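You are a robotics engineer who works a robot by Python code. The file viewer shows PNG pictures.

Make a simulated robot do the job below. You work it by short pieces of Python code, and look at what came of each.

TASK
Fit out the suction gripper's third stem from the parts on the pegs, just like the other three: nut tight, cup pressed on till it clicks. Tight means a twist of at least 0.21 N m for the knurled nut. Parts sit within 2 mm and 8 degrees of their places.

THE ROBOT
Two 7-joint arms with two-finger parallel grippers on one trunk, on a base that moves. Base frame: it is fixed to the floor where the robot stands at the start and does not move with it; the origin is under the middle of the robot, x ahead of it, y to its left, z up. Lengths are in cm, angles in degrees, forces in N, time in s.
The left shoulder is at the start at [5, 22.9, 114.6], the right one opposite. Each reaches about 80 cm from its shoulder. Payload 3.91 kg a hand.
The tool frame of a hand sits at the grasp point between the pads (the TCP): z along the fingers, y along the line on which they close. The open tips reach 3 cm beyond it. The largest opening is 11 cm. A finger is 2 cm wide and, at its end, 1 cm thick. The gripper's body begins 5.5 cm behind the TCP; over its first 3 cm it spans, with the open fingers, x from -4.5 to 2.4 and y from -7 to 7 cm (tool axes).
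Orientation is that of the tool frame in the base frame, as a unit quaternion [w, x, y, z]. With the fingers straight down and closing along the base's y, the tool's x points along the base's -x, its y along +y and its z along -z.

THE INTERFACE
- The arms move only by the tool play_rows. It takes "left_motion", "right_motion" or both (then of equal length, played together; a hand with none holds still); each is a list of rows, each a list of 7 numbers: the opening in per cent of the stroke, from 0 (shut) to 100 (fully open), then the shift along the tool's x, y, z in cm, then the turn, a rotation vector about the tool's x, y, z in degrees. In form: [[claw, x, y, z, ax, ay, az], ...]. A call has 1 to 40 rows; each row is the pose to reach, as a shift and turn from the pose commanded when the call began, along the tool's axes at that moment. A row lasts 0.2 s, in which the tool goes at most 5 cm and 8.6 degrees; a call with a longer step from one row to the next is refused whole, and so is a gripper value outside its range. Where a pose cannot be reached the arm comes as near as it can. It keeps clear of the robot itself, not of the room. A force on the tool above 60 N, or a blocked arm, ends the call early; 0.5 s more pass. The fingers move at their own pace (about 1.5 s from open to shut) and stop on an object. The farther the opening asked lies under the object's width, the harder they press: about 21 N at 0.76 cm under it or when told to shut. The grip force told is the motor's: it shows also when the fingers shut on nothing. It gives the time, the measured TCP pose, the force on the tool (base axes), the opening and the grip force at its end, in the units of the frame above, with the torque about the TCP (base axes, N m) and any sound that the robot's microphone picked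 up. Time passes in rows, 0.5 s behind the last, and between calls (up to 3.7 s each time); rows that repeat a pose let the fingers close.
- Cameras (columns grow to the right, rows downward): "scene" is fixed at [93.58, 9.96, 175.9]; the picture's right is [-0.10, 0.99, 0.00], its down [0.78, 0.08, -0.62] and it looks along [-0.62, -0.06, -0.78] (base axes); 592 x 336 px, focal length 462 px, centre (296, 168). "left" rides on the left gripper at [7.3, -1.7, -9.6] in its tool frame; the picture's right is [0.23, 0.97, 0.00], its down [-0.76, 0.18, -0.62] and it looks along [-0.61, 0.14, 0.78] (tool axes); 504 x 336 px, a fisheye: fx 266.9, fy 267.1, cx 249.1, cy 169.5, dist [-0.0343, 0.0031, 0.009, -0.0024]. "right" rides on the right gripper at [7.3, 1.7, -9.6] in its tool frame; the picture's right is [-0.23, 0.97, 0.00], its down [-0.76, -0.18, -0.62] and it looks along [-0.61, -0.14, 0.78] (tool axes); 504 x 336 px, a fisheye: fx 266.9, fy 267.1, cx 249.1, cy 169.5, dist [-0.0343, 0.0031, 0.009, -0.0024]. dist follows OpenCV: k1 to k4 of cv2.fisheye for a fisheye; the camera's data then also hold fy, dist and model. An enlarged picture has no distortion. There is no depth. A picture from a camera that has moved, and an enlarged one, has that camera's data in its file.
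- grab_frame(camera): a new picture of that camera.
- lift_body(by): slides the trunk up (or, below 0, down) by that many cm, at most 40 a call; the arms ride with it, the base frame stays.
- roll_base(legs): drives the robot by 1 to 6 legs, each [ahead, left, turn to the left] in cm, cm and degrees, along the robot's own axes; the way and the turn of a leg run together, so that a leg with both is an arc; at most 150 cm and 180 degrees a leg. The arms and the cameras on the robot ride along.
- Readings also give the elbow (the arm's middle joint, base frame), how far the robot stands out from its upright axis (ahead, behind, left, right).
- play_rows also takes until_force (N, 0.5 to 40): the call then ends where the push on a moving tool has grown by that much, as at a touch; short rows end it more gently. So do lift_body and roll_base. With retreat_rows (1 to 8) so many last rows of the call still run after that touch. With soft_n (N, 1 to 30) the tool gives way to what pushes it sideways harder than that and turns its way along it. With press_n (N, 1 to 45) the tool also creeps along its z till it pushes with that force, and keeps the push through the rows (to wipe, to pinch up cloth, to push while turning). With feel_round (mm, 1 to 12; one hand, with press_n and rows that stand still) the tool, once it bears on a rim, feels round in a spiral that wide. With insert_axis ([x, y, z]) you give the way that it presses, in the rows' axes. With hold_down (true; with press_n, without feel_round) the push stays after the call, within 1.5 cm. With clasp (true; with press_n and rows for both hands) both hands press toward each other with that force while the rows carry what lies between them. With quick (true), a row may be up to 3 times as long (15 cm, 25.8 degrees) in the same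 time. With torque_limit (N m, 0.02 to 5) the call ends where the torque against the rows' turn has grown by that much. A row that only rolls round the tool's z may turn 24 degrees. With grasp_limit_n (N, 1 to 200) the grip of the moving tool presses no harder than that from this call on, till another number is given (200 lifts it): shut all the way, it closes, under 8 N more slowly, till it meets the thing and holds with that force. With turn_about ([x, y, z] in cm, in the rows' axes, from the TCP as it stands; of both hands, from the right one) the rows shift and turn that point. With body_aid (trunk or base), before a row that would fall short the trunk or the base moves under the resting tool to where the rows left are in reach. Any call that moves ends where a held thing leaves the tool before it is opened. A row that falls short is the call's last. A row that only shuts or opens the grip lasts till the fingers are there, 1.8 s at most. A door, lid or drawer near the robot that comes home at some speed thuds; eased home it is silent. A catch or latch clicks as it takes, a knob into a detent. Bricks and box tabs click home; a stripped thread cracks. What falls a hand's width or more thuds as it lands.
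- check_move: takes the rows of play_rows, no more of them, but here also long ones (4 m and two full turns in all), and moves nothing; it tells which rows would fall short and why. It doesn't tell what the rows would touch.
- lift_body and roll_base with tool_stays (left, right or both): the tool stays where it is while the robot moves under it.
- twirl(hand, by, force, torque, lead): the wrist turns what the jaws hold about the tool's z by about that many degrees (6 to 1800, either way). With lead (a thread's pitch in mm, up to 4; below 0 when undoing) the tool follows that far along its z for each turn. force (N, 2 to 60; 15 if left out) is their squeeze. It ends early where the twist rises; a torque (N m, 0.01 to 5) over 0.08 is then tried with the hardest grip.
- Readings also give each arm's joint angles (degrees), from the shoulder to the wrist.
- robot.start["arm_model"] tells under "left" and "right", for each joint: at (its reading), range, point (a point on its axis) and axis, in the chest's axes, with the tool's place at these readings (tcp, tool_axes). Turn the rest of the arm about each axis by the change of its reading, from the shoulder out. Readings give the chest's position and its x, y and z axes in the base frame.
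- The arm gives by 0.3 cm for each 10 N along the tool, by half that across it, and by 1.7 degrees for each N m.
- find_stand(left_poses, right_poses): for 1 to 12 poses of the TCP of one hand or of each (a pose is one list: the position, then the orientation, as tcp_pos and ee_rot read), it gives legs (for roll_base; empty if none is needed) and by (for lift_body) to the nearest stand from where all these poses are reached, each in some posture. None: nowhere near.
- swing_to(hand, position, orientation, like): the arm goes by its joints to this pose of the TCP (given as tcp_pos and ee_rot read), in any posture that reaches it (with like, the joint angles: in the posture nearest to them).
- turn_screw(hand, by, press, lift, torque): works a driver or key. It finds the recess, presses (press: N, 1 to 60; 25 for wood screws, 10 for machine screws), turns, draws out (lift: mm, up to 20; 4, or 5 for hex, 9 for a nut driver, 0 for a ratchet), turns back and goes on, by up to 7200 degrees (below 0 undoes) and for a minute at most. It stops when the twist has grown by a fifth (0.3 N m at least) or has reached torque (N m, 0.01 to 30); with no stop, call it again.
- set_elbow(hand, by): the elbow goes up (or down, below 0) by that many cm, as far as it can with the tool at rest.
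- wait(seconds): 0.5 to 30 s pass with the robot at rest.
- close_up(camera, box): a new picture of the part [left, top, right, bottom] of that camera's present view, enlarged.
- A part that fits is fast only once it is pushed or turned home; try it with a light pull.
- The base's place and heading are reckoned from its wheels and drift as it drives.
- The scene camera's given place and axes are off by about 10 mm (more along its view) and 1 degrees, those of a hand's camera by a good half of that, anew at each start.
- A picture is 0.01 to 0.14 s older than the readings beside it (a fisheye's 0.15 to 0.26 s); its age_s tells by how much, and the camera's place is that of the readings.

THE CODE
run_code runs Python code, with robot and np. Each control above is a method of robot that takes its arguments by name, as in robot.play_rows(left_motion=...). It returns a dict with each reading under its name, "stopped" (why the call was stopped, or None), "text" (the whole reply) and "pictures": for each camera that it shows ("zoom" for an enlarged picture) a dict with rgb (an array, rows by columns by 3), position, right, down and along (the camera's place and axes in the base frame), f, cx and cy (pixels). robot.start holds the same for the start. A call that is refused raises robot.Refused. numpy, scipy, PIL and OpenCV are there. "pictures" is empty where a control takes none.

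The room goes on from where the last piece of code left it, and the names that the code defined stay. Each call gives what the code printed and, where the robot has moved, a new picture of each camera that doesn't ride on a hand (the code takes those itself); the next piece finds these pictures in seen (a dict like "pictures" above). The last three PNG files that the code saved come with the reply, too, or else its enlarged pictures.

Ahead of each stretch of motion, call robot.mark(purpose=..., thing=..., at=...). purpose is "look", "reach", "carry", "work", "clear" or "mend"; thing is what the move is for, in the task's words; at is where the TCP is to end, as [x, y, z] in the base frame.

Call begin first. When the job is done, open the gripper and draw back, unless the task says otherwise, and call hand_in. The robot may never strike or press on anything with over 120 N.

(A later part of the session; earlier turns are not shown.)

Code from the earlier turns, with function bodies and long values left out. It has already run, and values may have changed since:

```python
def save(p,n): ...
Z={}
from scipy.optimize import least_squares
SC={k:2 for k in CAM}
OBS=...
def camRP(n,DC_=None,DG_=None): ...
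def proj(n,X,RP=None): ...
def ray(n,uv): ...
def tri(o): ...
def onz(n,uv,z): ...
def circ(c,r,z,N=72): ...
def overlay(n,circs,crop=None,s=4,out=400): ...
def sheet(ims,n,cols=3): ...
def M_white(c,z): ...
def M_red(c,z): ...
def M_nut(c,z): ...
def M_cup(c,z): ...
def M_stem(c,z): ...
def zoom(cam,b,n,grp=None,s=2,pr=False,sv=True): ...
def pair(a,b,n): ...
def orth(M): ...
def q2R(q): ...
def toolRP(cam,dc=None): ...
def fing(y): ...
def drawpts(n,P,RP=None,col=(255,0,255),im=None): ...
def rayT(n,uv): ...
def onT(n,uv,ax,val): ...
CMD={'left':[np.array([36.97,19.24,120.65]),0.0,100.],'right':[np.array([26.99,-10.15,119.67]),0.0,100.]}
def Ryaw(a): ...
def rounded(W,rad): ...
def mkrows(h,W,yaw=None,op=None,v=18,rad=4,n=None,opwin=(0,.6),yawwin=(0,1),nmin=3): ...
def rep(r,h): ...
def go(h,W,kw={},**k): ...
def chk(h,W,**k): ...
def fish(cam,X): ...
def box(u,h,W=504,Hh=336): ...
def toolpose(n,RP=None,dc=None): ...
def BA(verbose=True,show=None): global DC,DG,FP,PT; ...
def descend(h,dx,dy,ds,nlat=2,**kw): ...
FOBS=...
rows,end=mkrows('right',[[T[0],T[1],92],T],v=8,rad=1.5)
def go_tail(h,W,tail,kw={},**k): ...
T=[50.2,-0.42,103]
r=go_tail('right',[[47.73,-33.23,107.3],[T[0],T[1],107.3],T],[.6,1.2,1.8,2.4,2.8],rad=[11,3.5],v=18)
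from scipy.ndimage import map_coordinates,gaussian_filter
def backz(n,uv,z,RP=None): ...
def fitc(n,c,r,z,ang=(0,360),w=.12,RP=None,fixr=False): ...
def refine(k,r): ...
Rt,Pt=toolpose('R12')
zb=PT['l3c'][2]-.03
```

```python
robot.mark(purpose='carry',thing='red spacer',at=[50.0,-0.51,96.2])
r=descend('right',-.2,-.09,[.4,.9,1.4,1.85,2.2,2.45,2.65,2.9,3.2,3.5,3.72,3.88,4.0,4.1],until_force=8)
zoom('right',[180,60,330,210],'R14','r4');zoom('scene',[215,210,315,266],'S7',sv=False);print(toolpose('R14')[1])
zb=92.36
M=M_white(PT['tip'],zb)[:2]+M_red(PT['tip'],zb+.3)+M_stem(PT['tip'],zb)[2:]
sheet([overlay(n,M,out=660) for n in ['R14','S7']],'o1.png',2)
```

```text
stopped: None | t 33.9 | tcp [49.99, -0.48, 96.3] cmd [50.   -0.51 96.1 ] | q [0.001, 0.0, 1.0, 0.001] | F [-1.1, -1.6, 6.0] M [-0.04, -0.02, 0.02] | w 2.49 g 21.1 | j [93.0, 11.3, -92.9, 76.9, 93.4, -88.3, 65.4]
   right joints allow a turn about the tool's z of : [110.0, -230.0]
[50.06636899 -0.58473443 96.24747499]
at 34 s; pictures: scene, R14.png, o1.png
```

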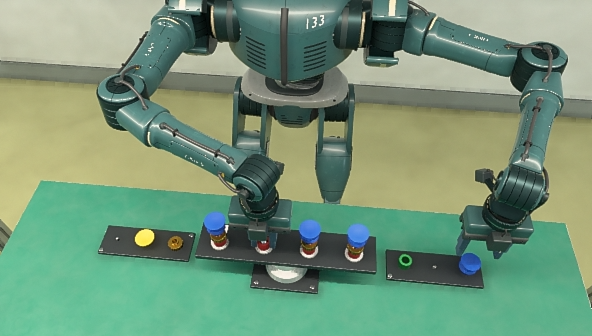

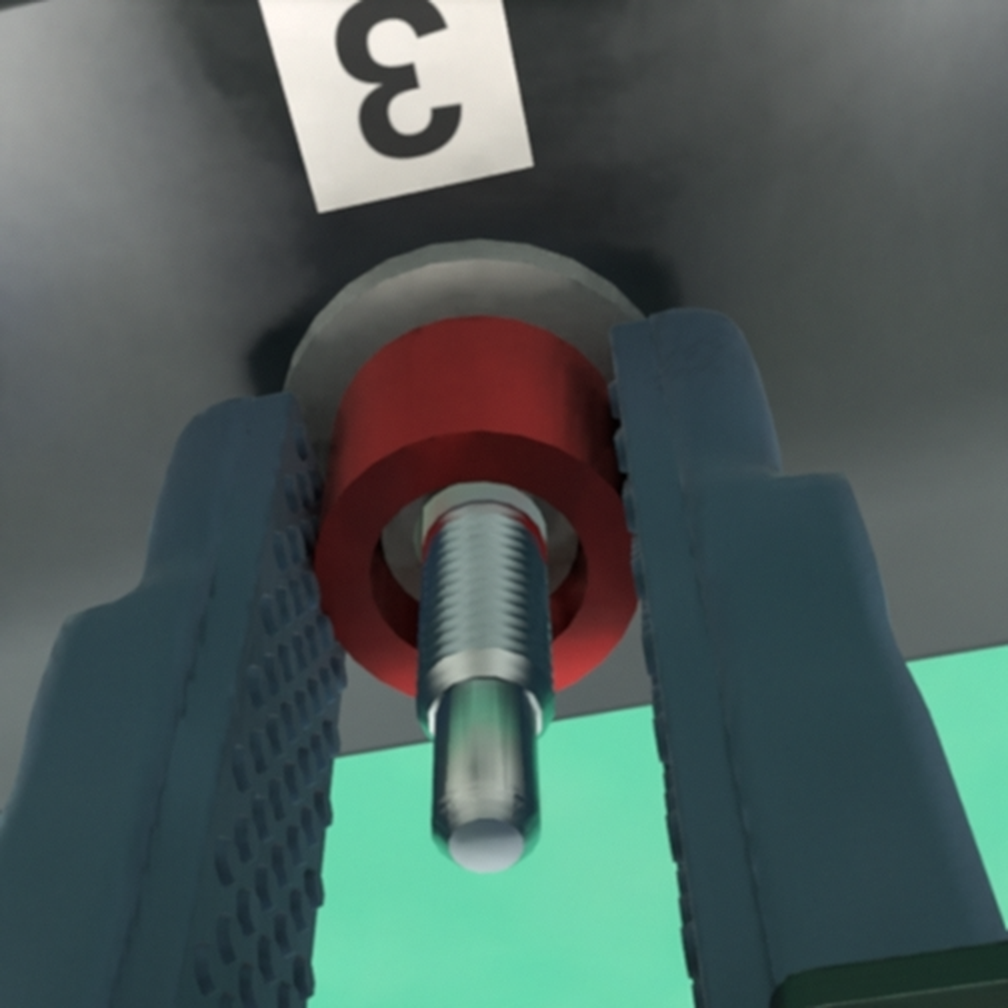

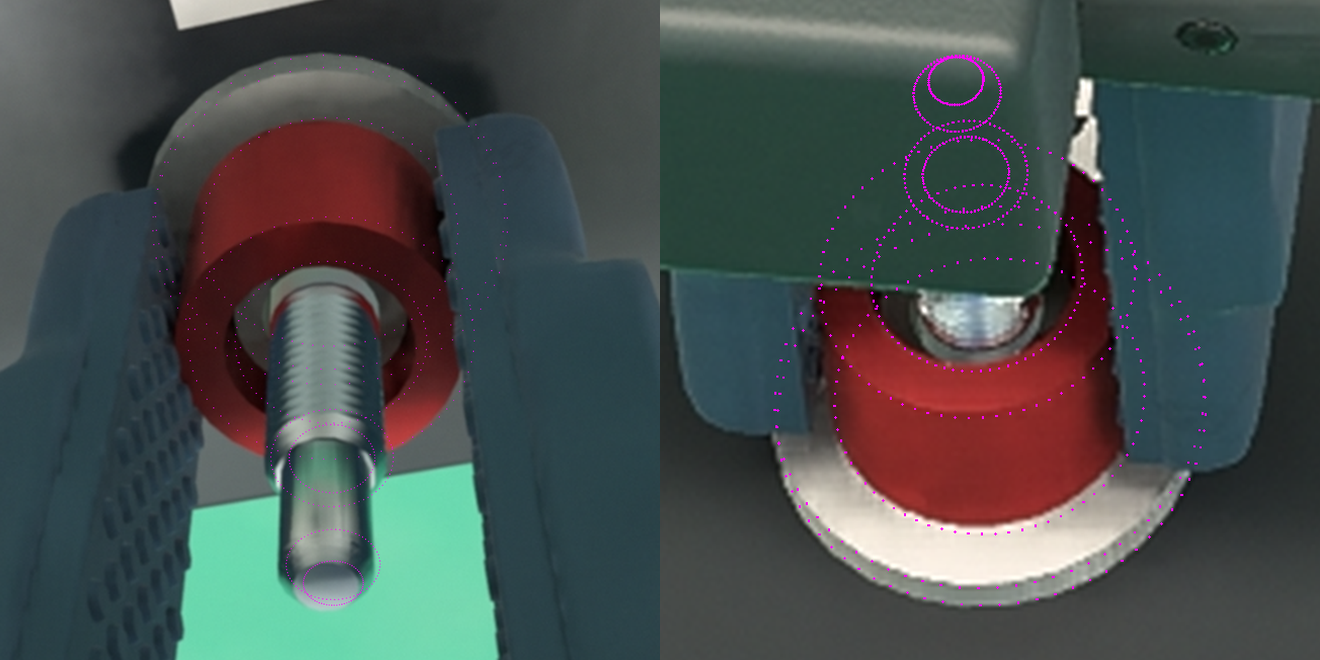

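```python
robot.mark(purpose='clear',thing='red spacer',at=[50.0,-0.51,102.5])
CMD['right'][2]=44.
rows,end=mkrows('right',[[50.0,-0.51,102.5]],v=16)
r=robot.play_rows(right_motion=[[44.,0,0,0,0,0,0]]+rows);CMD['right']=end;rep(r,'right')
T=[48.25,-20.42,93.6]
robot.mark(purpose='reach',thing='knurled nut',at=T)
r=go('right',[[50,-0.51,106],[T[0],T[1],106],T],rad=[3.5,5],v=18)
zoom('right',[180,30,330,180],'R15','r5');zoom('right',[100,0,410,200],'R16','r5');zoom('scene',[240,215,340,271],'S8');print(toolpose('R15')[1])
```

```text
stopped: None | t 36.5 | tcp [49.92, -0.48, 102.51] cmd [ 50.    -0.51 102.5 ] | q [-0.001, 0.0, 1.0, 0.002] | F [-0.5, 0.3, 0.8] M [0.01, -0.01, 0.01] | w 4.8 g 0.1 | j [97.9, 10.8, -88.5, 75.2, 96.9, -94.8, 64.7]
   right joints allow a turn about the tool's z of : [110.0, -230.0]
stopped: None | t 39.5 | tcp [48.11, -20.37, 93.55] cmd [ 48.25 -20.42  93.6 ] | q [-0.001, 0.0, 1.0, 0.001] | F [-0.5, 0.8, -0.4] M [0.0, 0.0, 0.0] | w 4.8 g 0.0 | j [89.7, 44.3, -93.1, 97.3, 89.5, -86.8, 52.9]
   right joints allow a turn about the tool's z of : [120.0, -220.0]
[ 48.18913094 -20.42997742  93.48424513]
at 40 s; pictures: scene, R15.png, R16.png, S8.png
```

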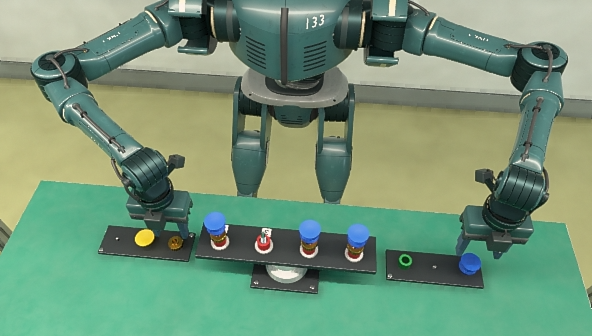

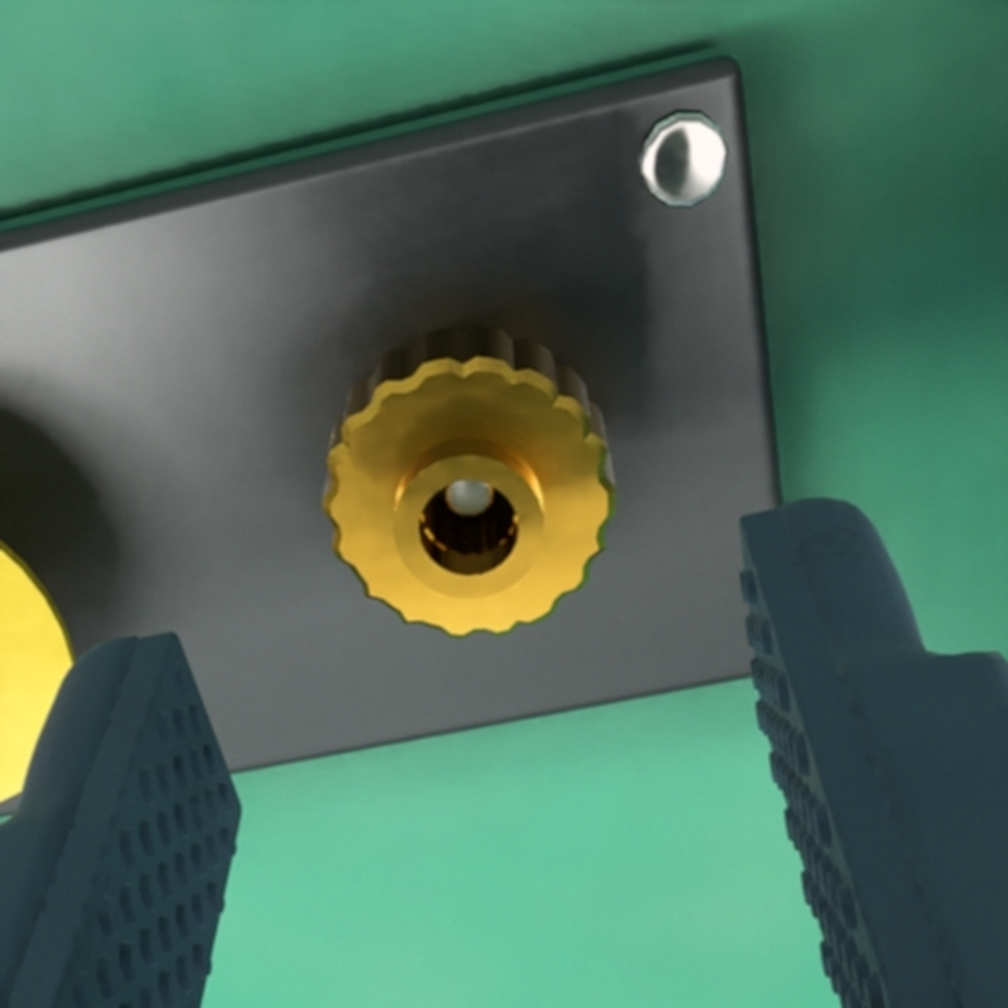

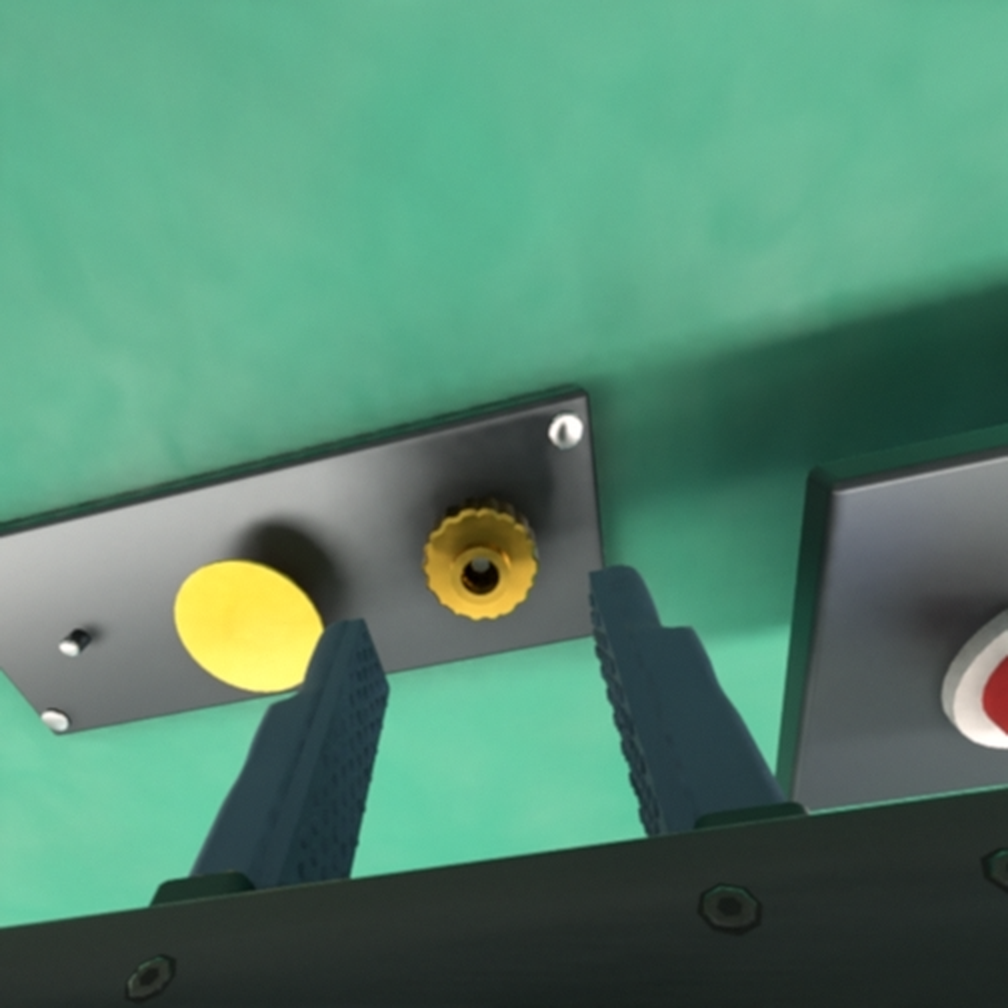

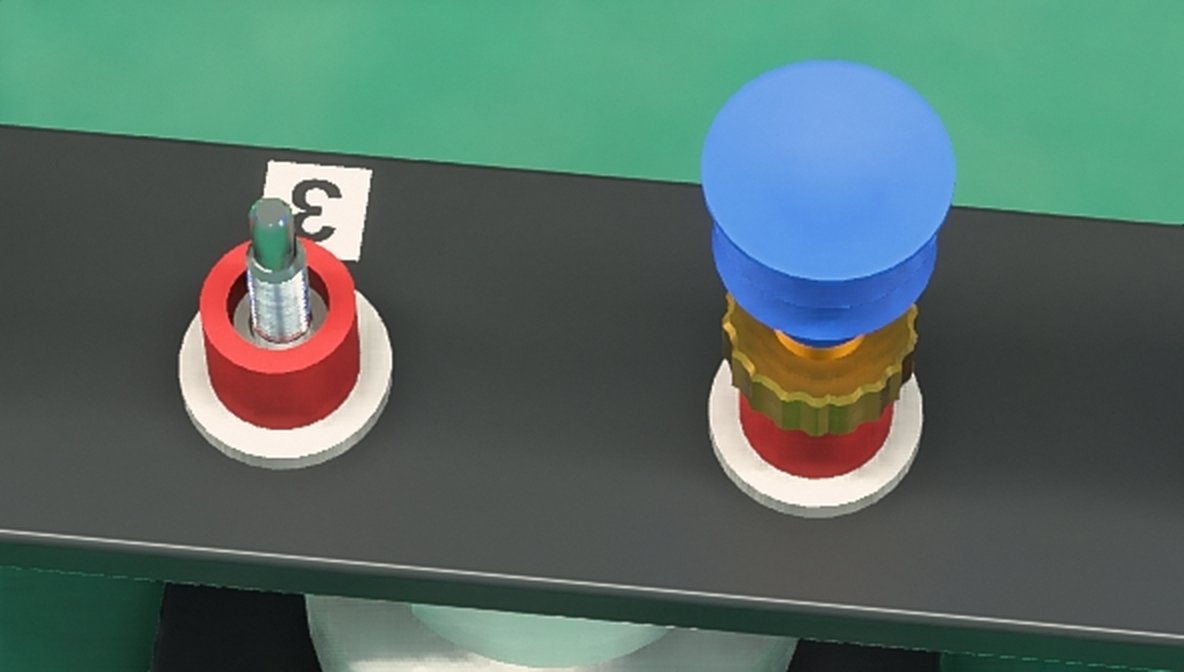

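```python
OBS['nut'].update(R15=(469,526),R16=(481,577));OBS['sC'].update(R15=(683,161),R16=(565,430));OBS['sD']['R16']=(55,720);OBS['barNR']['R16']=(832,490)
for k,uv in dict(tip=(486,846),l3c=(535,166),l3d=(319,213)).items():OBS[k]['R14']=uv
FOBS+=[('R15',(175,631),'right','R15',1,-1,4.8),('R15',(243,809),'right','R15',-1,-1,4.8),('R15',(740,516),'right','R15',1,1,4.8)]
refine('nut',.5)
c,rr,q=fitc('R16',backz('R16',(250,628),PT['yellow'][2]),2,PT['yellow'][2]);print(rr,q);OBS['yellow']['R16']=tuple(proj('R16',c))
BA(show=['nut','sC','yellow','tip','l3c'])
Rt,Pt=toolpose('R15');print(Pt,Rt.round(4),PT['nut']-Pt,Rt.T@(PT['nut']-Pt))
Rt,Pt=toolpose('R14');print(Pt,Rt.round(4),PT['tip']-Pt)
def M_nut(c,z):return [circ(c,1.5,z),circ(c,1.5,z+1.1),circ(c,.75,z+1.1),circ(c,.75,z+1.7),circ(c,.5,z+1.7)]
sheet([overlay(n,M_nut(PT['nut'],PT['nut'][2]-1.7),out=500) for n in ['c','R15','R10']],'o1.png')
```

```text
nut c [-1.7  1.5] 0.525 0.98
nut R2 [-0.1  0.9] 0.511 1.0
nut L3 [0.3 2.7] 0.494 0.97
nut L8 [-0.2  0.2] 0.497 0.82
nut R10 [ 0.7 -0.6] 0.507 1.0
nut R15 [-0.2  3.1] 0.522 0.91
nut R16 [-0.8  0.2] 0.508 0.89
2.0171049735397935 0.8222222222222222
cost 50.02492934267559 403 FP [0.   0.98 3.   0.09] [0.02 0.   0.05 0.01]
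scene [-0.06  1.05 -0.18 -0.56  0.35  0.25] [0.16 0.3  0.14 0.18 0.09 0.06]
left [-0.15  0.6   0.92 -0.4  -0.06  0.42] [0.03 0.05 0.05 0.17 0.1  0.06]
right [-0.03  0.36  0.54 -0.32 -0.15 -0.78] [0.03 0.05 0.05 0.16 0.1  0.06]
l0 [-0.01 -0.1  -0.16 -0.04  0.01  0.1 ]
l1 [ 0.03  0.01  0.02  0.05  0.01 -0.03]
l3 [-0.18 -0.07  0.08  0.01  0.04 -0.02]
l4 [-0.    0.07 -0.06  0.   -0.02  0.01]
l6 [-0.16  0.06  0.05 -0.02  0.06 -0.01]
r0 [ 0.08  0.12 -0.   -0.05 -0.06 -0.02]
r1 [-0.03 -0.06  0.06  0.02  0.02 -0.04]
r3 [ 0.22 -0.06 -0.01  0.02 -0.04 -0.01]
r4 [ 0.02  0.04 -0.11  0.01 -0.01  0.01]
r5 [ 0.02 -0.01  0.1  -0.    0.   -0.03]
[[1.0, -0.0], [-0.0, -0.0], [-3.0, -1.0], [1.0, 2.0], [-0.0, 1.0], [2.0, -2.0], [-1.0, -1.0], [1.0, -1.0], [-1.0, -1.0], [0.0, 0.0], [-0.0, 1.0], [-2.0, 1.0], [-2.0, 3.0], [5.0, -3.0], [2.0, -4.0], [1.0, 1.0], [1.0, 1.0], [0.0, -0.0], [2.0, 0.0], [-2.0, 1.0], [-2.0, 2.0], [1.0, -1.0], [1.0, -0.0], [-0.0, -1.0], [1.0, 0.0], [-0.0, -0.0], [-1.0, 2.0], [-1.0, -1.0]]
nut [ 48.26 -20.52  87.33] [0.06 0.05 0.08] {'c': [0.2, -0.1], 'R2': [0.0, -0.1], 'L3': [-0.0, -0.1], 'L8': [0.2, -0.3], 'R10': [-0.3, 0.2], 'R15': [0.1, 0.2], 'R16': [-0.2, -0.0]}
sC [ 45.54 -17.72  85.78] [0.06 0.05 0.08] {'c': [0.2, 0.3], 'R2': [-0.7, 0.2], 'L3': [-0.3, 0.3], 'L8': [0.1, 0.6], 'R10': [0.6, 0.0], 'R13': [-0.2, -0.5], 'R15': [-0.3, -0.4], 'R16': [0.1, 0.5]}
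yellow [ 48.26 -27.04  87.77] [0.06 0.06 0.08] {'c': [-0.1, -0.1], 'R2': [0.1, 0.1], 'L3': [0.2, 0.1], 'R10': [-0.1, 0.1], 'R16': [-0.0, -0.2]}
tip [50.29 -0.49 97.82] [0.05 0.04 0.07] {'e': [-0.2, 0.3], 'R1': [0.6, 1.8], 'L9': [0.2, -0.2], 'R12': [-0.2, 0.0], 'S6': [-0.2, -0.1], 'R14': [0.0, -0.2]}
l3c [47.99  0.42 92.34] [0.05 0.04 0.07] {'e': [-0.1, -0.2], 'R1': [-0.3, -0.7], 'L3': [-0.5, -0.3], 'L8': [-0.2, -1.1], 'L9': [0.1, 0.4], 'R12': [0.1, -0.1], 'R14': [0.1, 0.2]}
[ 48.20574998 -20.44404091  93.58492909] [[-1.     -0.0023 -0.0007]
 [-0.0024  1.      0.0008]
 [ 0.0007  0.0007 -1.    ]] [ 0.05397172 -0.07725638 -6.25549027] [-0.0579984  -0.08185521  6.25539297]
[50.08992808 -0.54090629 96.13849137] [[-1.     -0.002   0.0016]
 [-0.002   1.      0.0013]
 [-0.0016  0.0013 -1.0001]] [0.19664014 0.05178124 1.67873794]
at 40 s; pictures: o1.png
```

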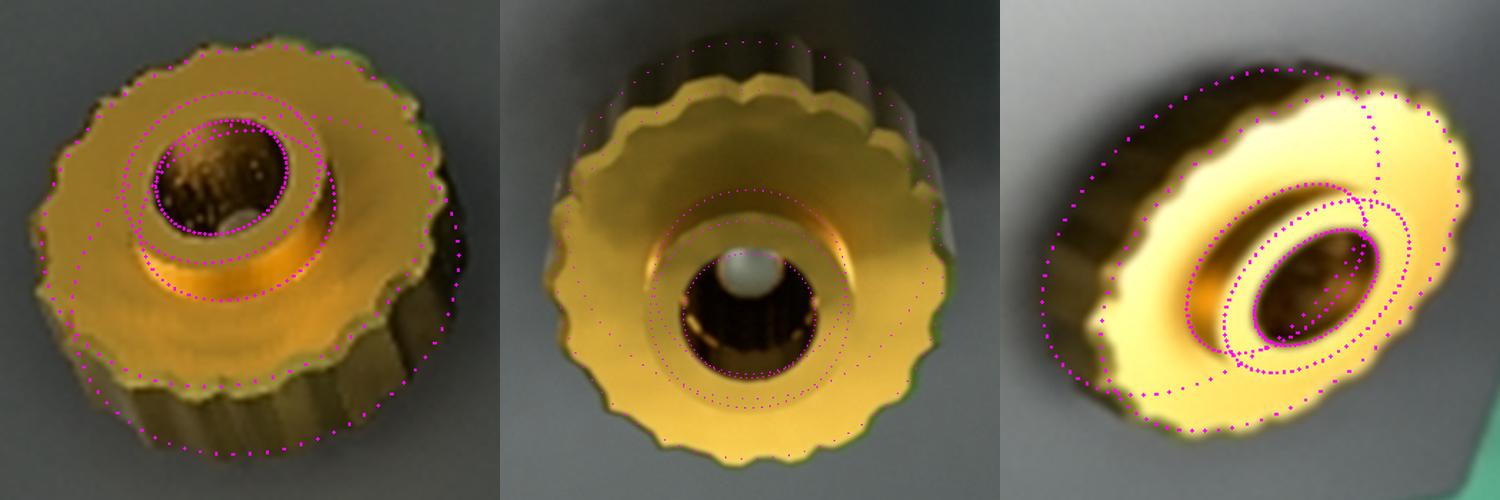

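```python
T=[48.32,-20.49,88.86]
robot.mark(purpose='reach',thing='knurled nut',at=T)
r=go('right',[T],v=8,op=38,opwin=(.3,1))
zoom('right',[180,60,330,210],'R17','r6');zoom('right',[100,0,410,200],'R18','r6');print(toolpose('R17')[1])
```

```text
stopped: None | t 41.0 | tcp [48.3, -20.36, 88.8] cmd [ 48.32 -20.49  88.86] | q [-0.002, 0.0, 1.0, 0.001] | F [0.2, 0.0, -0.3] M [-0.02, -0.05, -0.01] | w 4.21 g 0.0 | j [84.6, 43.4, -94.7, 95.4, 85.5, -82.1, 52.3]
   right joints allow a turn about the tool's z of : [120.0, -220.0]
[ 48.41682444 -20.43923683  88.80102628]
at 41 s; pictures: scene, R17.png, R18.png
```

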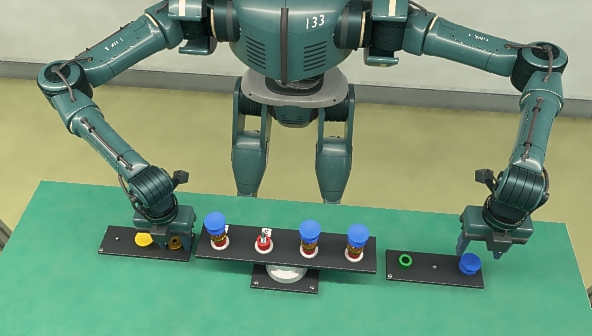

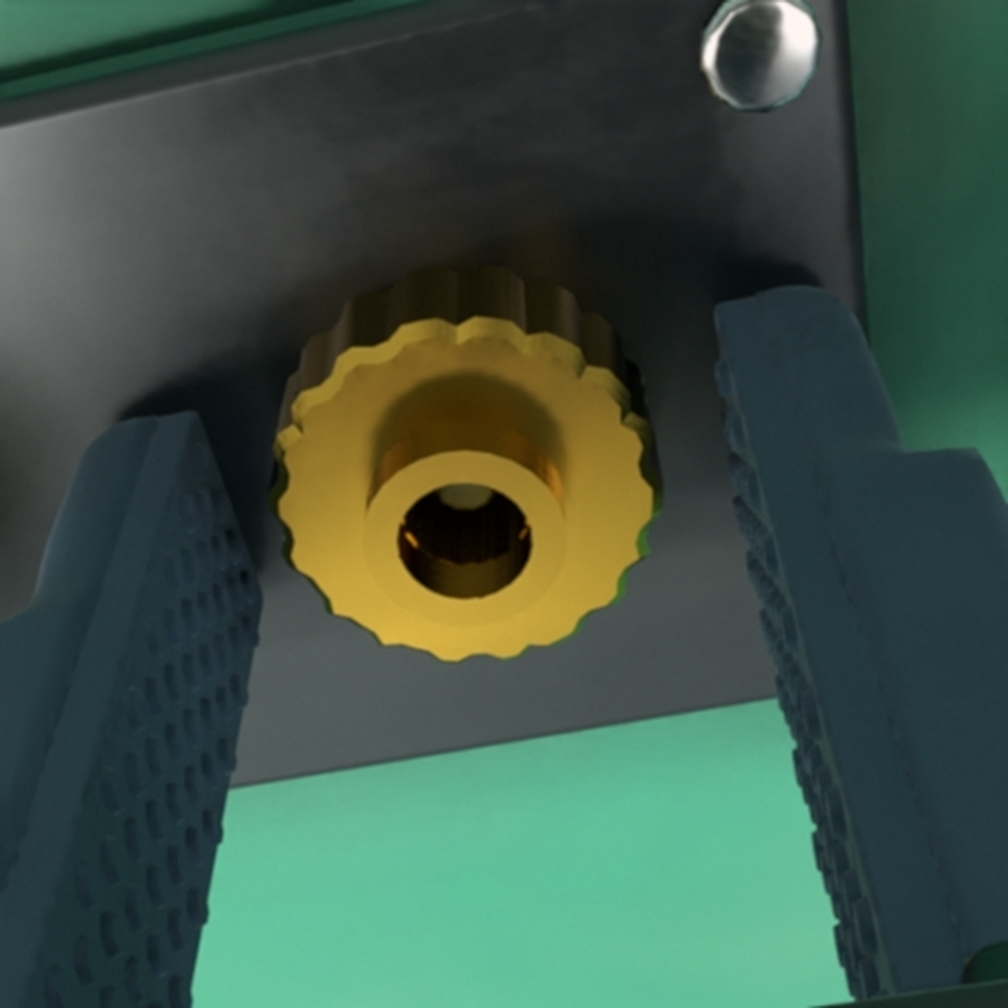

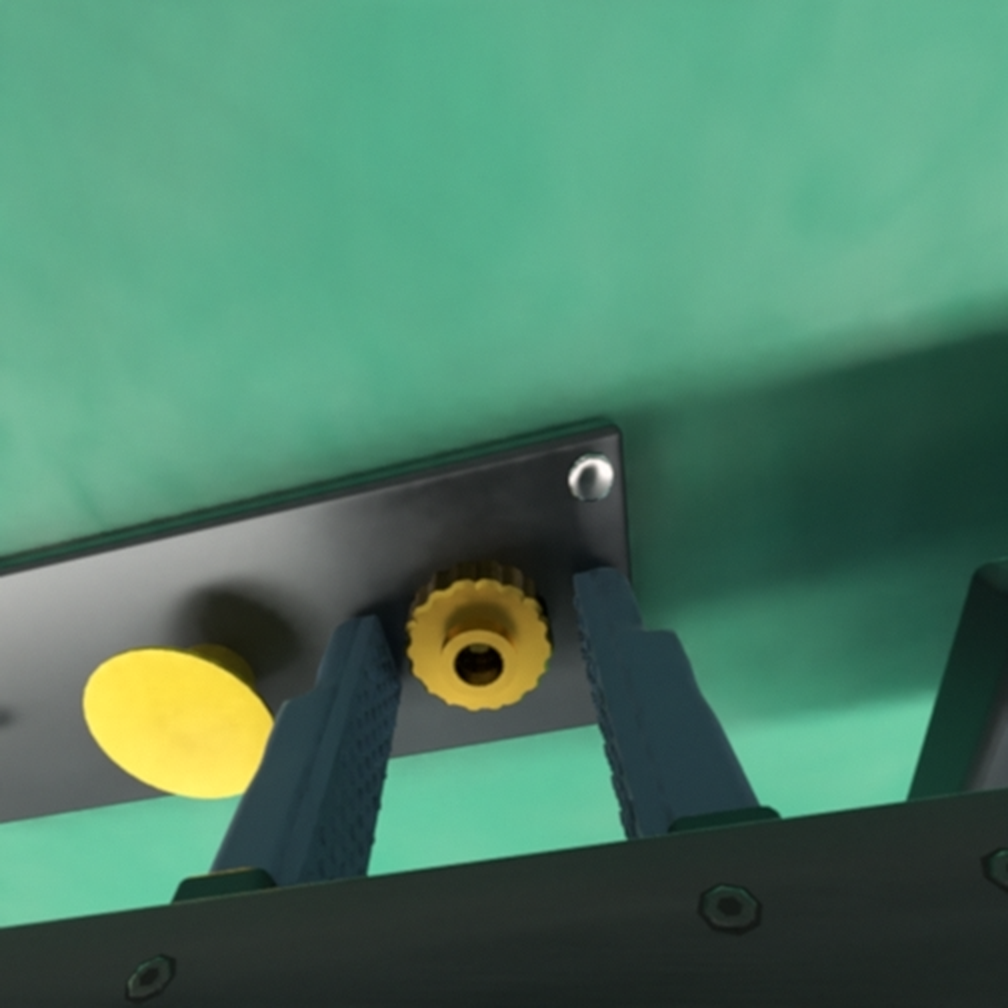

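```python
OBS['sC'].update(R17=(760,52),R18=(591,478))
for k,n,uv,r_ in [('nut','R17',(465,541),.52),('nut','R18',(478,665),.52),('yellow','R18',(182,727),2)]:
    c,rr,q=fitc(n,backz(n,uv,PT[k][2]),r_,PT[k][2]);print(rr,q);OBS[k][n]=tuple(proj(n,c))
FOBS+=[('R17',(196,410),'right','R17',1,-1,4.21),('R17',(264,598),'right','R17',-1,-1,4.21),('R17',(714,304),'right','R17',1,1,4.21)]
BA(verbose=False)
Rt,Pt=toolpose('R17');print(Pt,Rt.round(4),PT['nut']-Pt,Rt.T@(PT['nut']-Pt))
```

```text
0.523732031723248 0.9888888888888889
0.5087106371878781 1.0
2.0107710641927774 0.8222222222222222
[ 48.38842977 -20.47364218  88.839011  ] [[-1.     -0.0036 -0.0021]
 [-0.0036  0.9999  0.0023]
 [ 0.0021  0.0023 -1.    ]] [-0.12007981 -0.0403942  -1.52093202] [ 0.11699982 -0.0434379   1.5210736 ]
at 41 s; pictures: none, as the robot has not moved
```

```python
robot.mark(purpose='reach',thing='knurled nut',at=[48.21,-20.53,88.86])
r=robot.play_rows(right_motion=[[33,.11,-.04,0,0,0,0],[0,.11,-.04,0,0,0,0]]);CMD['right']=[np.array([48.21,-20.53,88.86]),0.,0.];rep(r,'right')
zoom('right',[180,60,330,210],'R19','r7')
print(fitc('R19',[0,0],.52,1.52,RP=toolRP('right'),w=.2))
```

```text
stopped: None | t 41.7 | tcp [48.3, -20.45, 88.85] cmd [ 48.21 -20.53  88.86] | q [-0.001, -0.002, 1.0, 0.0] | F [0.3, 0.1, -0.1] M [-0.01, 0.02, 0.01] | w 3.15 g 20.6 | j [84.6, 43.7, -94.7, 95.9, 85.3, -82.1, 52.5]
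   right joints allow a turn about the tool's z of : [120.0, -220.0]
(array([-0.02121948, -0.02164512,  1.52      ]), np.float64(0.5340418086129866), 0.9888888888888889)
at 42 s; pictures: scene, R19.png
```

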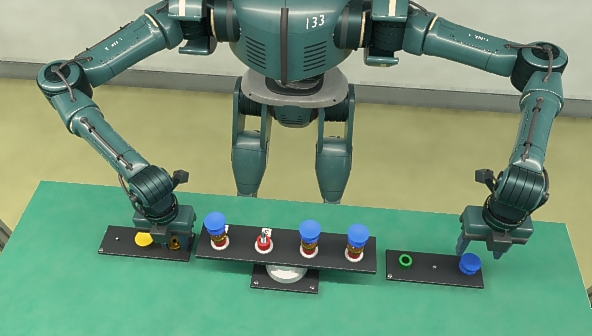

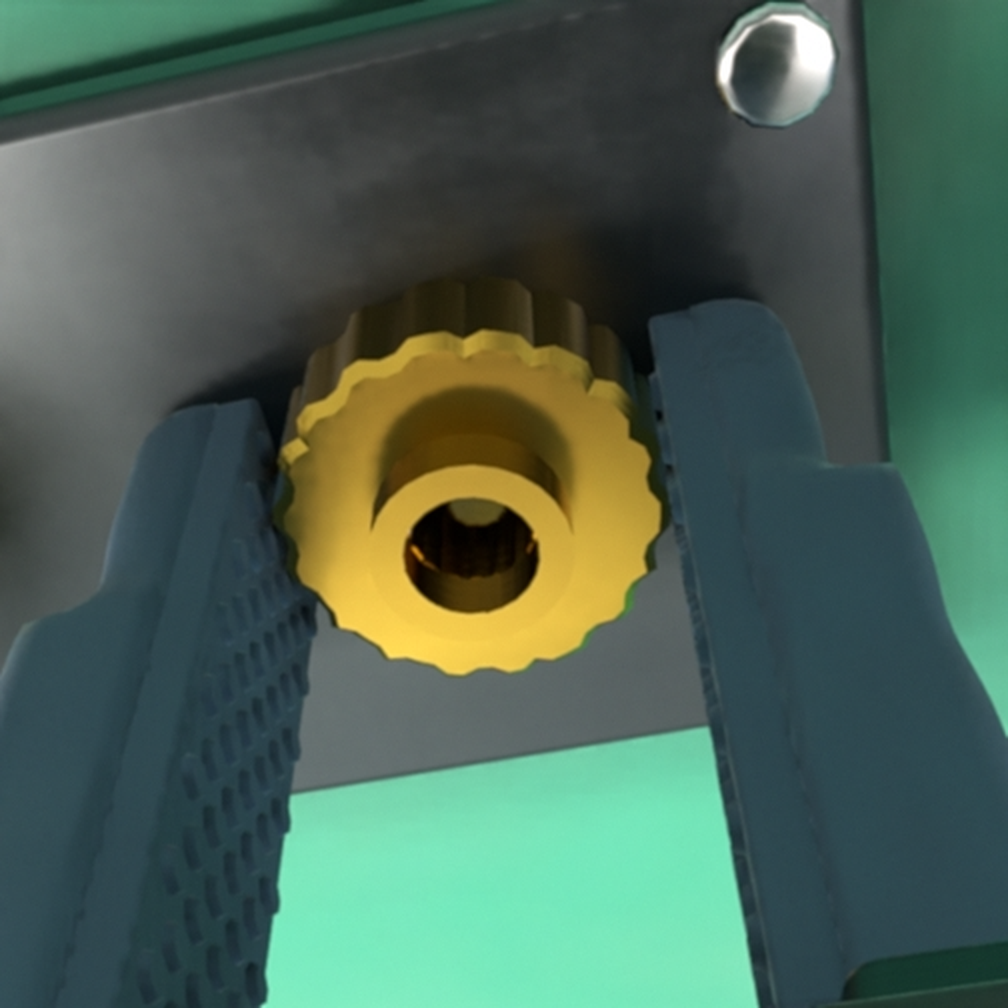

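```python
T=[50.19,-0.45,101.5]
robot.mark(purpose='carry',thing='knurled nut',at=T)
r=go('right',[[48.21,-20.53,106.3],[T[0],T[1],106.3],T],rad=[5,3.5],v=18)
zoom('right',[180,60,330,210],'R20','r8');zoom('right',[60,0,440,230],'R21','r8');zoom('scene',[215,200,315,256],'S9');print(toolpose('R20')[1])
print(fitc('R20',[0,0],.52,1.52,RP=toolRP('right'),w=.2))
```

```text
stopped: None | t 45.0 | tcp [50.22, -0.58, 101.66] cmd [ 50.19  -0.45 101.5 ] | q [-0.002, -0.002, 1.0, 0.0] | F [0.2, 0.7, 0.0] M [-0.04, -0.03, 0.0] | w 3.15 g 21.3 | j [96.9, 10.6, -88.9, 74.8, 96.1, -94.1, 64.3]
   right joints allow a turn about the tool's z of : [110.0, -230.0]
[ 50.33964545  -0.45149821 101.56017856]
(array([-0.02402925, -0.02107093,  1.52      ]), np.float64(0.5361726770223361), 0.9)
at 45 s; pictures: scene, R20.png, R21.png, S9.png
```

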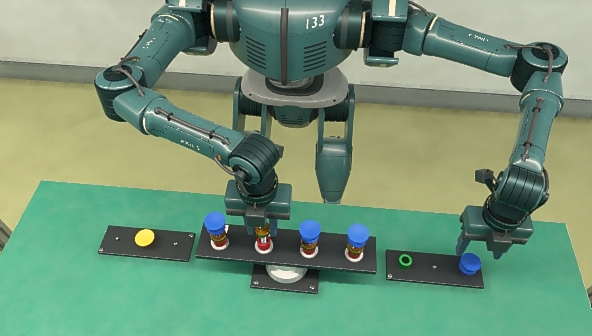

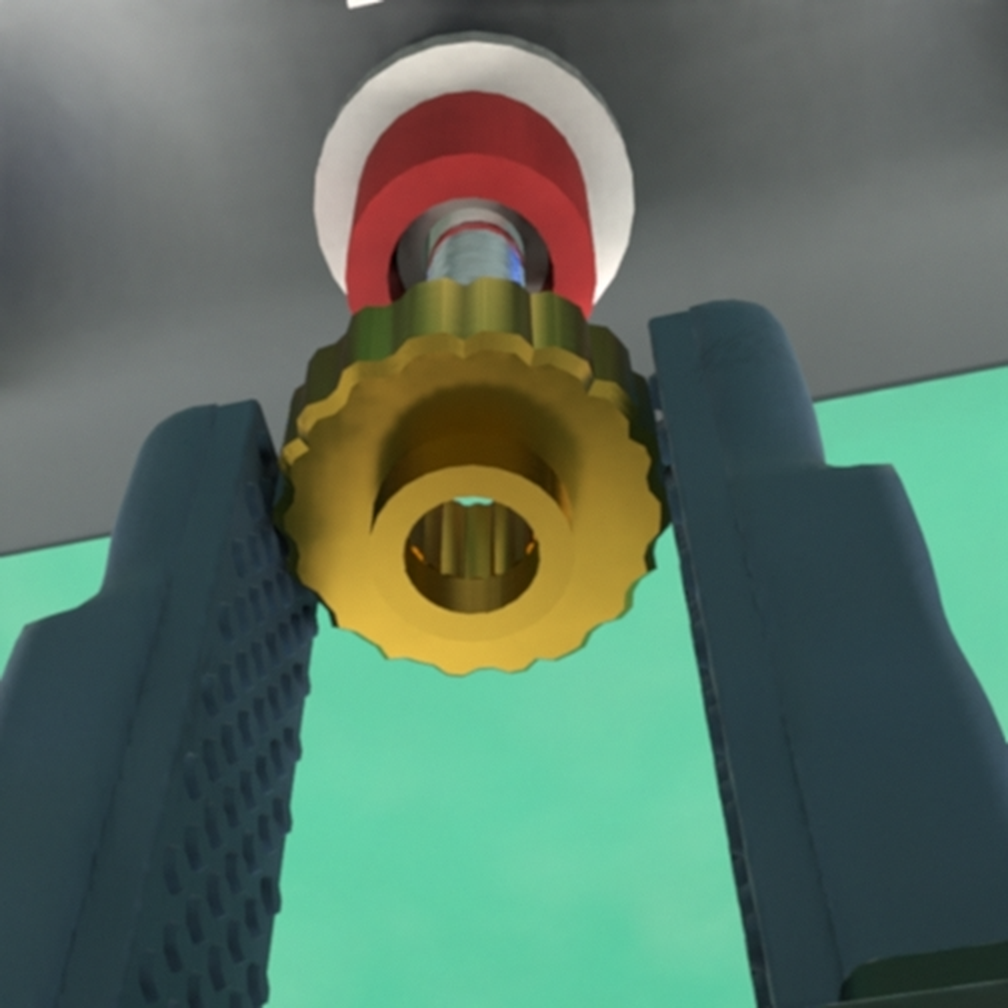

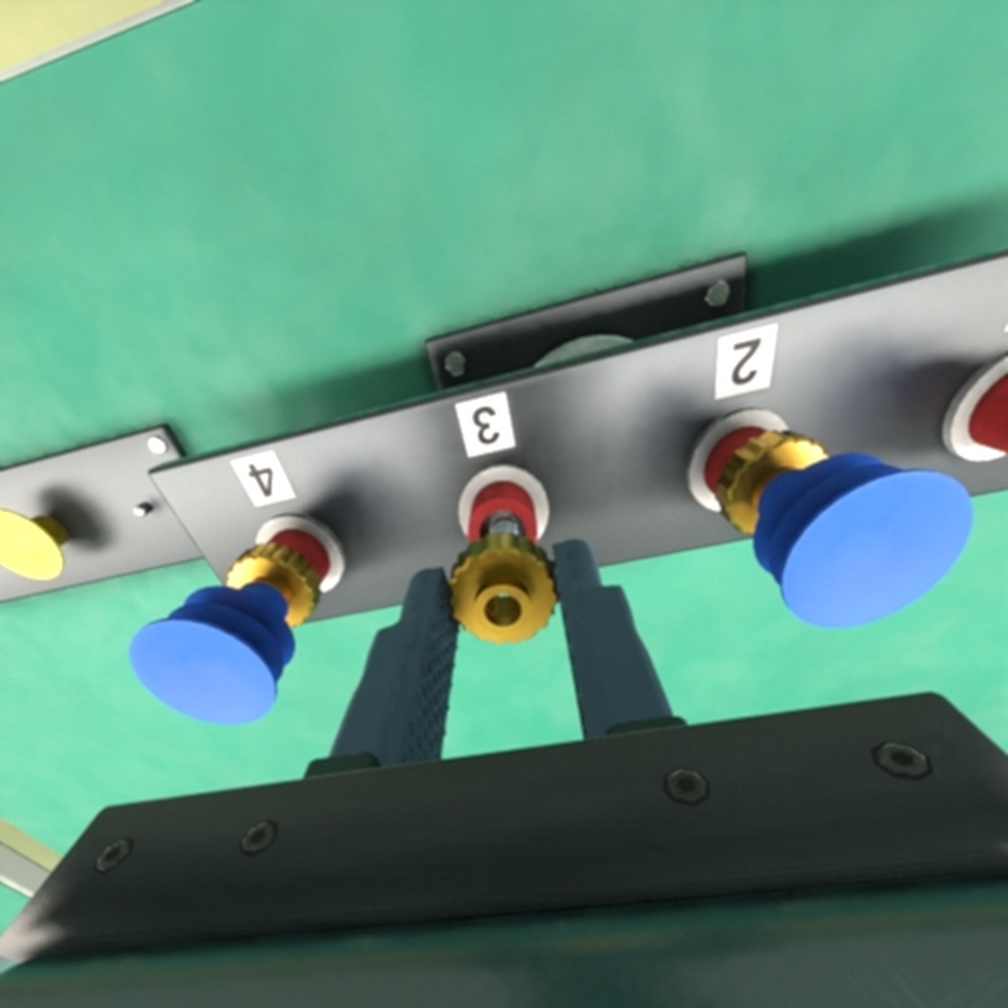

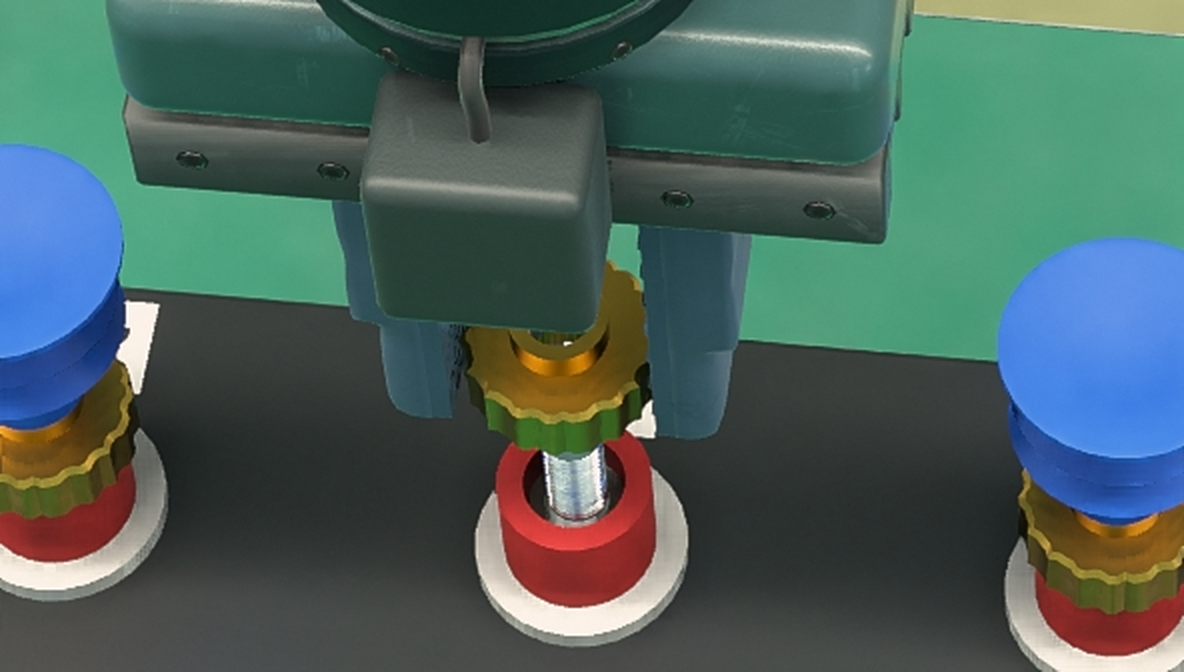

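```python
for k,uv in dict(l3a=(455,404),l3b=(507,391),l3c=(515,444),l3d=(467,458),l4a=(229,460),l4b=(274,449),l4c=(296,496),l4d=(253,508),sC=(156,445)).items(): OBS[k]['R21']=uv
OBS['l3d']['R20']=(349,9)
def addc(k,n,uv,r_,ang=(0,360)):
    c,rr,q=fitc(n,backz(n,uv,PT[k][2]),r_,PT[k][2],ang,w=.2);print(k,n,round(rr,3),round(q,2));OBS[k][n]=tuple(proj(n,c))
addc('cup4','R21',(205,676),2);addc('cup2','R21',(877,555),2)
OBS['fl']={}
for n,ang in [('R12',(60,300)),('S6',(-110,110)),('R8',(30,330)),('R20',(80,280))]:
    c,rr,q=fitc(n,PT['tip'],1.8,92.68,ang,w=.2);print(n,c,rr,q);OBS['fl'][n]=tuple(proj(n,c))
BA(show=['tip','fl','cup2','cup4'])
Rt,Pt=toolpose('R20');print(Pt,Rt.round(4),PT['tip']-Pt)
X=Rt@np.array([-.024,-.021,1.52])+Pt;print(X,fitc('S9',X,.77,X[2],(-70,70),fixr=True))
```

```text
cup4 R21 2.055 0.87
cup2 R21 2.053 0.93
R12 [50.28121277 -0.51808052 92.68      ] 1.8071318715071405 1.0
S6 [50.25761235 -0.52024541 92.68      ] 1.8061181550242273 0.9888888888888889
R8 [50.27483955 -0.52872517 92.68      ] 1.8135668224777868 0.9444444444444444
R20 [50.3187204  -0.47453968 92.68      ] 1.823790857466057 1.0
cost 58.97338753454966 463 FP [0.   0.98 3.   0.09] [0.02 0.   0.05 0.01]
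scene [-0.06  1.02 -0.18 -0.57  0.36  0.24] [0.15 0.28 0.13 0.18 0.09 0.06]
left [-0.16  0.6   0.92 -0.4  -0.05  0.42] [0.03 0.05 0.05 0.16 0.1  0.06]
right [-0.04  0.35  0.54 -0.37 -0.13 -0.78] [0.03 0.05 0.05 0.15 0.09 0.06]
l0 [-0.01 -0.1  -0.14 -0.04  0.01  0.1 ]
l1 [ 0.04  0.02  0.04  0.06  0.01 -0.02]
l3 [-0.18 -0.06  0.1   0.01  0.04 -0.02]
l4 [-0.    0.08 -0.06  0.   -0.02  0.01]
l6 [-0.16  0.07  0.06 -0.02  0.06 -0.01]
r0 [ 0.07  0.13 -0.01 -0.06 -0.04 -0.03]
r1 [-0.02 -0.04  0.07  0.03  0.02 -0.04]
r3 [ 0.22 -0.05  0.01  0.01 -0.03 -0.01]
r4 [ 0.02  0.05 -0.1  -0.   -0.01  0.01]
r5 [ 0.02  0.01  0.11 -0.    0.   -0.04]
r6 [-0.03 -0.03  0.05 -0.    0.   -0.01]
r8 [ 0.01 -0.06 -0.16  0.   -0.02  0.04]
[[1.0, -0.0], [-0.0, -0.0], [-3.0, -1.0], [1.0, 2.0], [-0.0, 1.0], [2.0, -3.0], [-1.0, -1.0], [1.0, -1.0], [-2.0, -1.0], [0.0, 0.0], [0.0, 1.0], [-2.0, 2.0], [-2.0, 3.0], [5.0, -4.0], [2.0, -4.0], [1.0, 1.0], [1.0, 1.0], [0.0, -0.0], [2.0, 0.0], [-2.0, 1.0], [-2.0, 2.0], [1.0, -1.0], [2.0, -0.0], [-0.0, -1.0], [1.0, 0.0], [0.0, -0.0], [-0.0, 1.0], [-1.0, -1.0], [-1.0, 1.0], [-1.0, 2.0], [1.0, 0.0]]
tip [50.29 -0.48 97.82] [0.04 0.03 0.07] {'e': [-0.3, 0.3], 'R1': [0.4, 1.7], 'L9': [0.2, -0.2], 'R12': [-0.2, 0.1], 'S6': [-0.3, -0.1], 'R14': [0.1, -0.3]}
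fl [50.27 -0.51 92.71] [0.04 0.03 0.07] {'R12': [-0.1, -0.0], 'S6': [-0.1, 0.2], 'R8': [0.5, 0.2], 'R20': [-0.2, -0.1]}
cup2 [ 50.3    8.53 100.68] [0.05 0.04 0.07] {'b': [-0.1, -0.0], 'e': [-0.1, -0.0], 'L2': [0.1, 0.1], 'L8': [0.0, 0.4], 'R21': [-0.0, -0.4]}
cup4 [ 50.29  -9.49 100.68] [0.05 0.04 0.07] {'a': [0.1, 0.2], 'R1': [0.3, -0.0], 'L3': [0.1, -0.1], 'L8': [-0.5, -0.2], 'R13': [0.2, 0.4], 'R21': [-0.3, -0.4]}
[ 50.3541817   -0.50524329 101.40437921] [[-1.     -0.0044 -0.0034]
 [-0.0044  1.      0.0013]
 [ 0.0034  0.0013 -1.    ]] [-0.06499319  0.02396493 -3.58238189]
[50.37306977 -0.52423357 99.88425721] (array([50.4978976 , -0.44964789, 99.88425721]), 0.77, 0.8555555555555555)
at 45 s; pictures: none, as the robot has not moved
```

```python
robot.mark(purpose='carry',thing='knurled nut',at=[50.1,-0.43,99.5])
r=descend('right',-.09,.02,[.15,.4,.7,1.0,1.3,1.55,1.7,1.85,2.0,2.15,2.3,2.45,2.6,2.75,2.9,3.05,3.2],nlat=1,until_force=4)
zoom('right',[180,60,330,210],'R22','r9');zoom('right',[60,0,440,230],'R23','r9');zoom('scene',[215,200,315,256],'S10');print(toolpose('R22')[1])
print(fitc('R22',[0,0],.52,1.52,RP=toolRP('right'),w=.1))
```

```text
stopped: stopped in row 17 (right hand): the force on the tool changed by as much as was asked; the commanded pose now lies on the row's line, as far along as the tool got | t 48.9 | tcp [50.29, -0.33, 98.55] cmd [50.1  -0.43 98.3 ] | q [0.001, 0.001, 1.0, -0.001] | F [3.9, 0.8, 0.0] M [-0.01, -0.09, -0.02] | w 3.15 g 21.1 | j [94.9, 10.9, -91.4, 76.0, 94.7, -90.7, 65.0]
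   right joints allow a turn about the tool's z of : [110.0, -230.0]
   stopped in row 17 (right hand) : the force on the tool changed by as much as was asked; the commanded pose now lies on the row's line, as far along as the tool got
[50.1626778  -0.49353902 98.38508416]
(array([-0.0522605 , -0.02161114,  1.52      ]), np.float64(0.5333990477656215), 0.7555555555555555)
at 49 s; pictures: scene, R22.png, R23.png, S10.png
```

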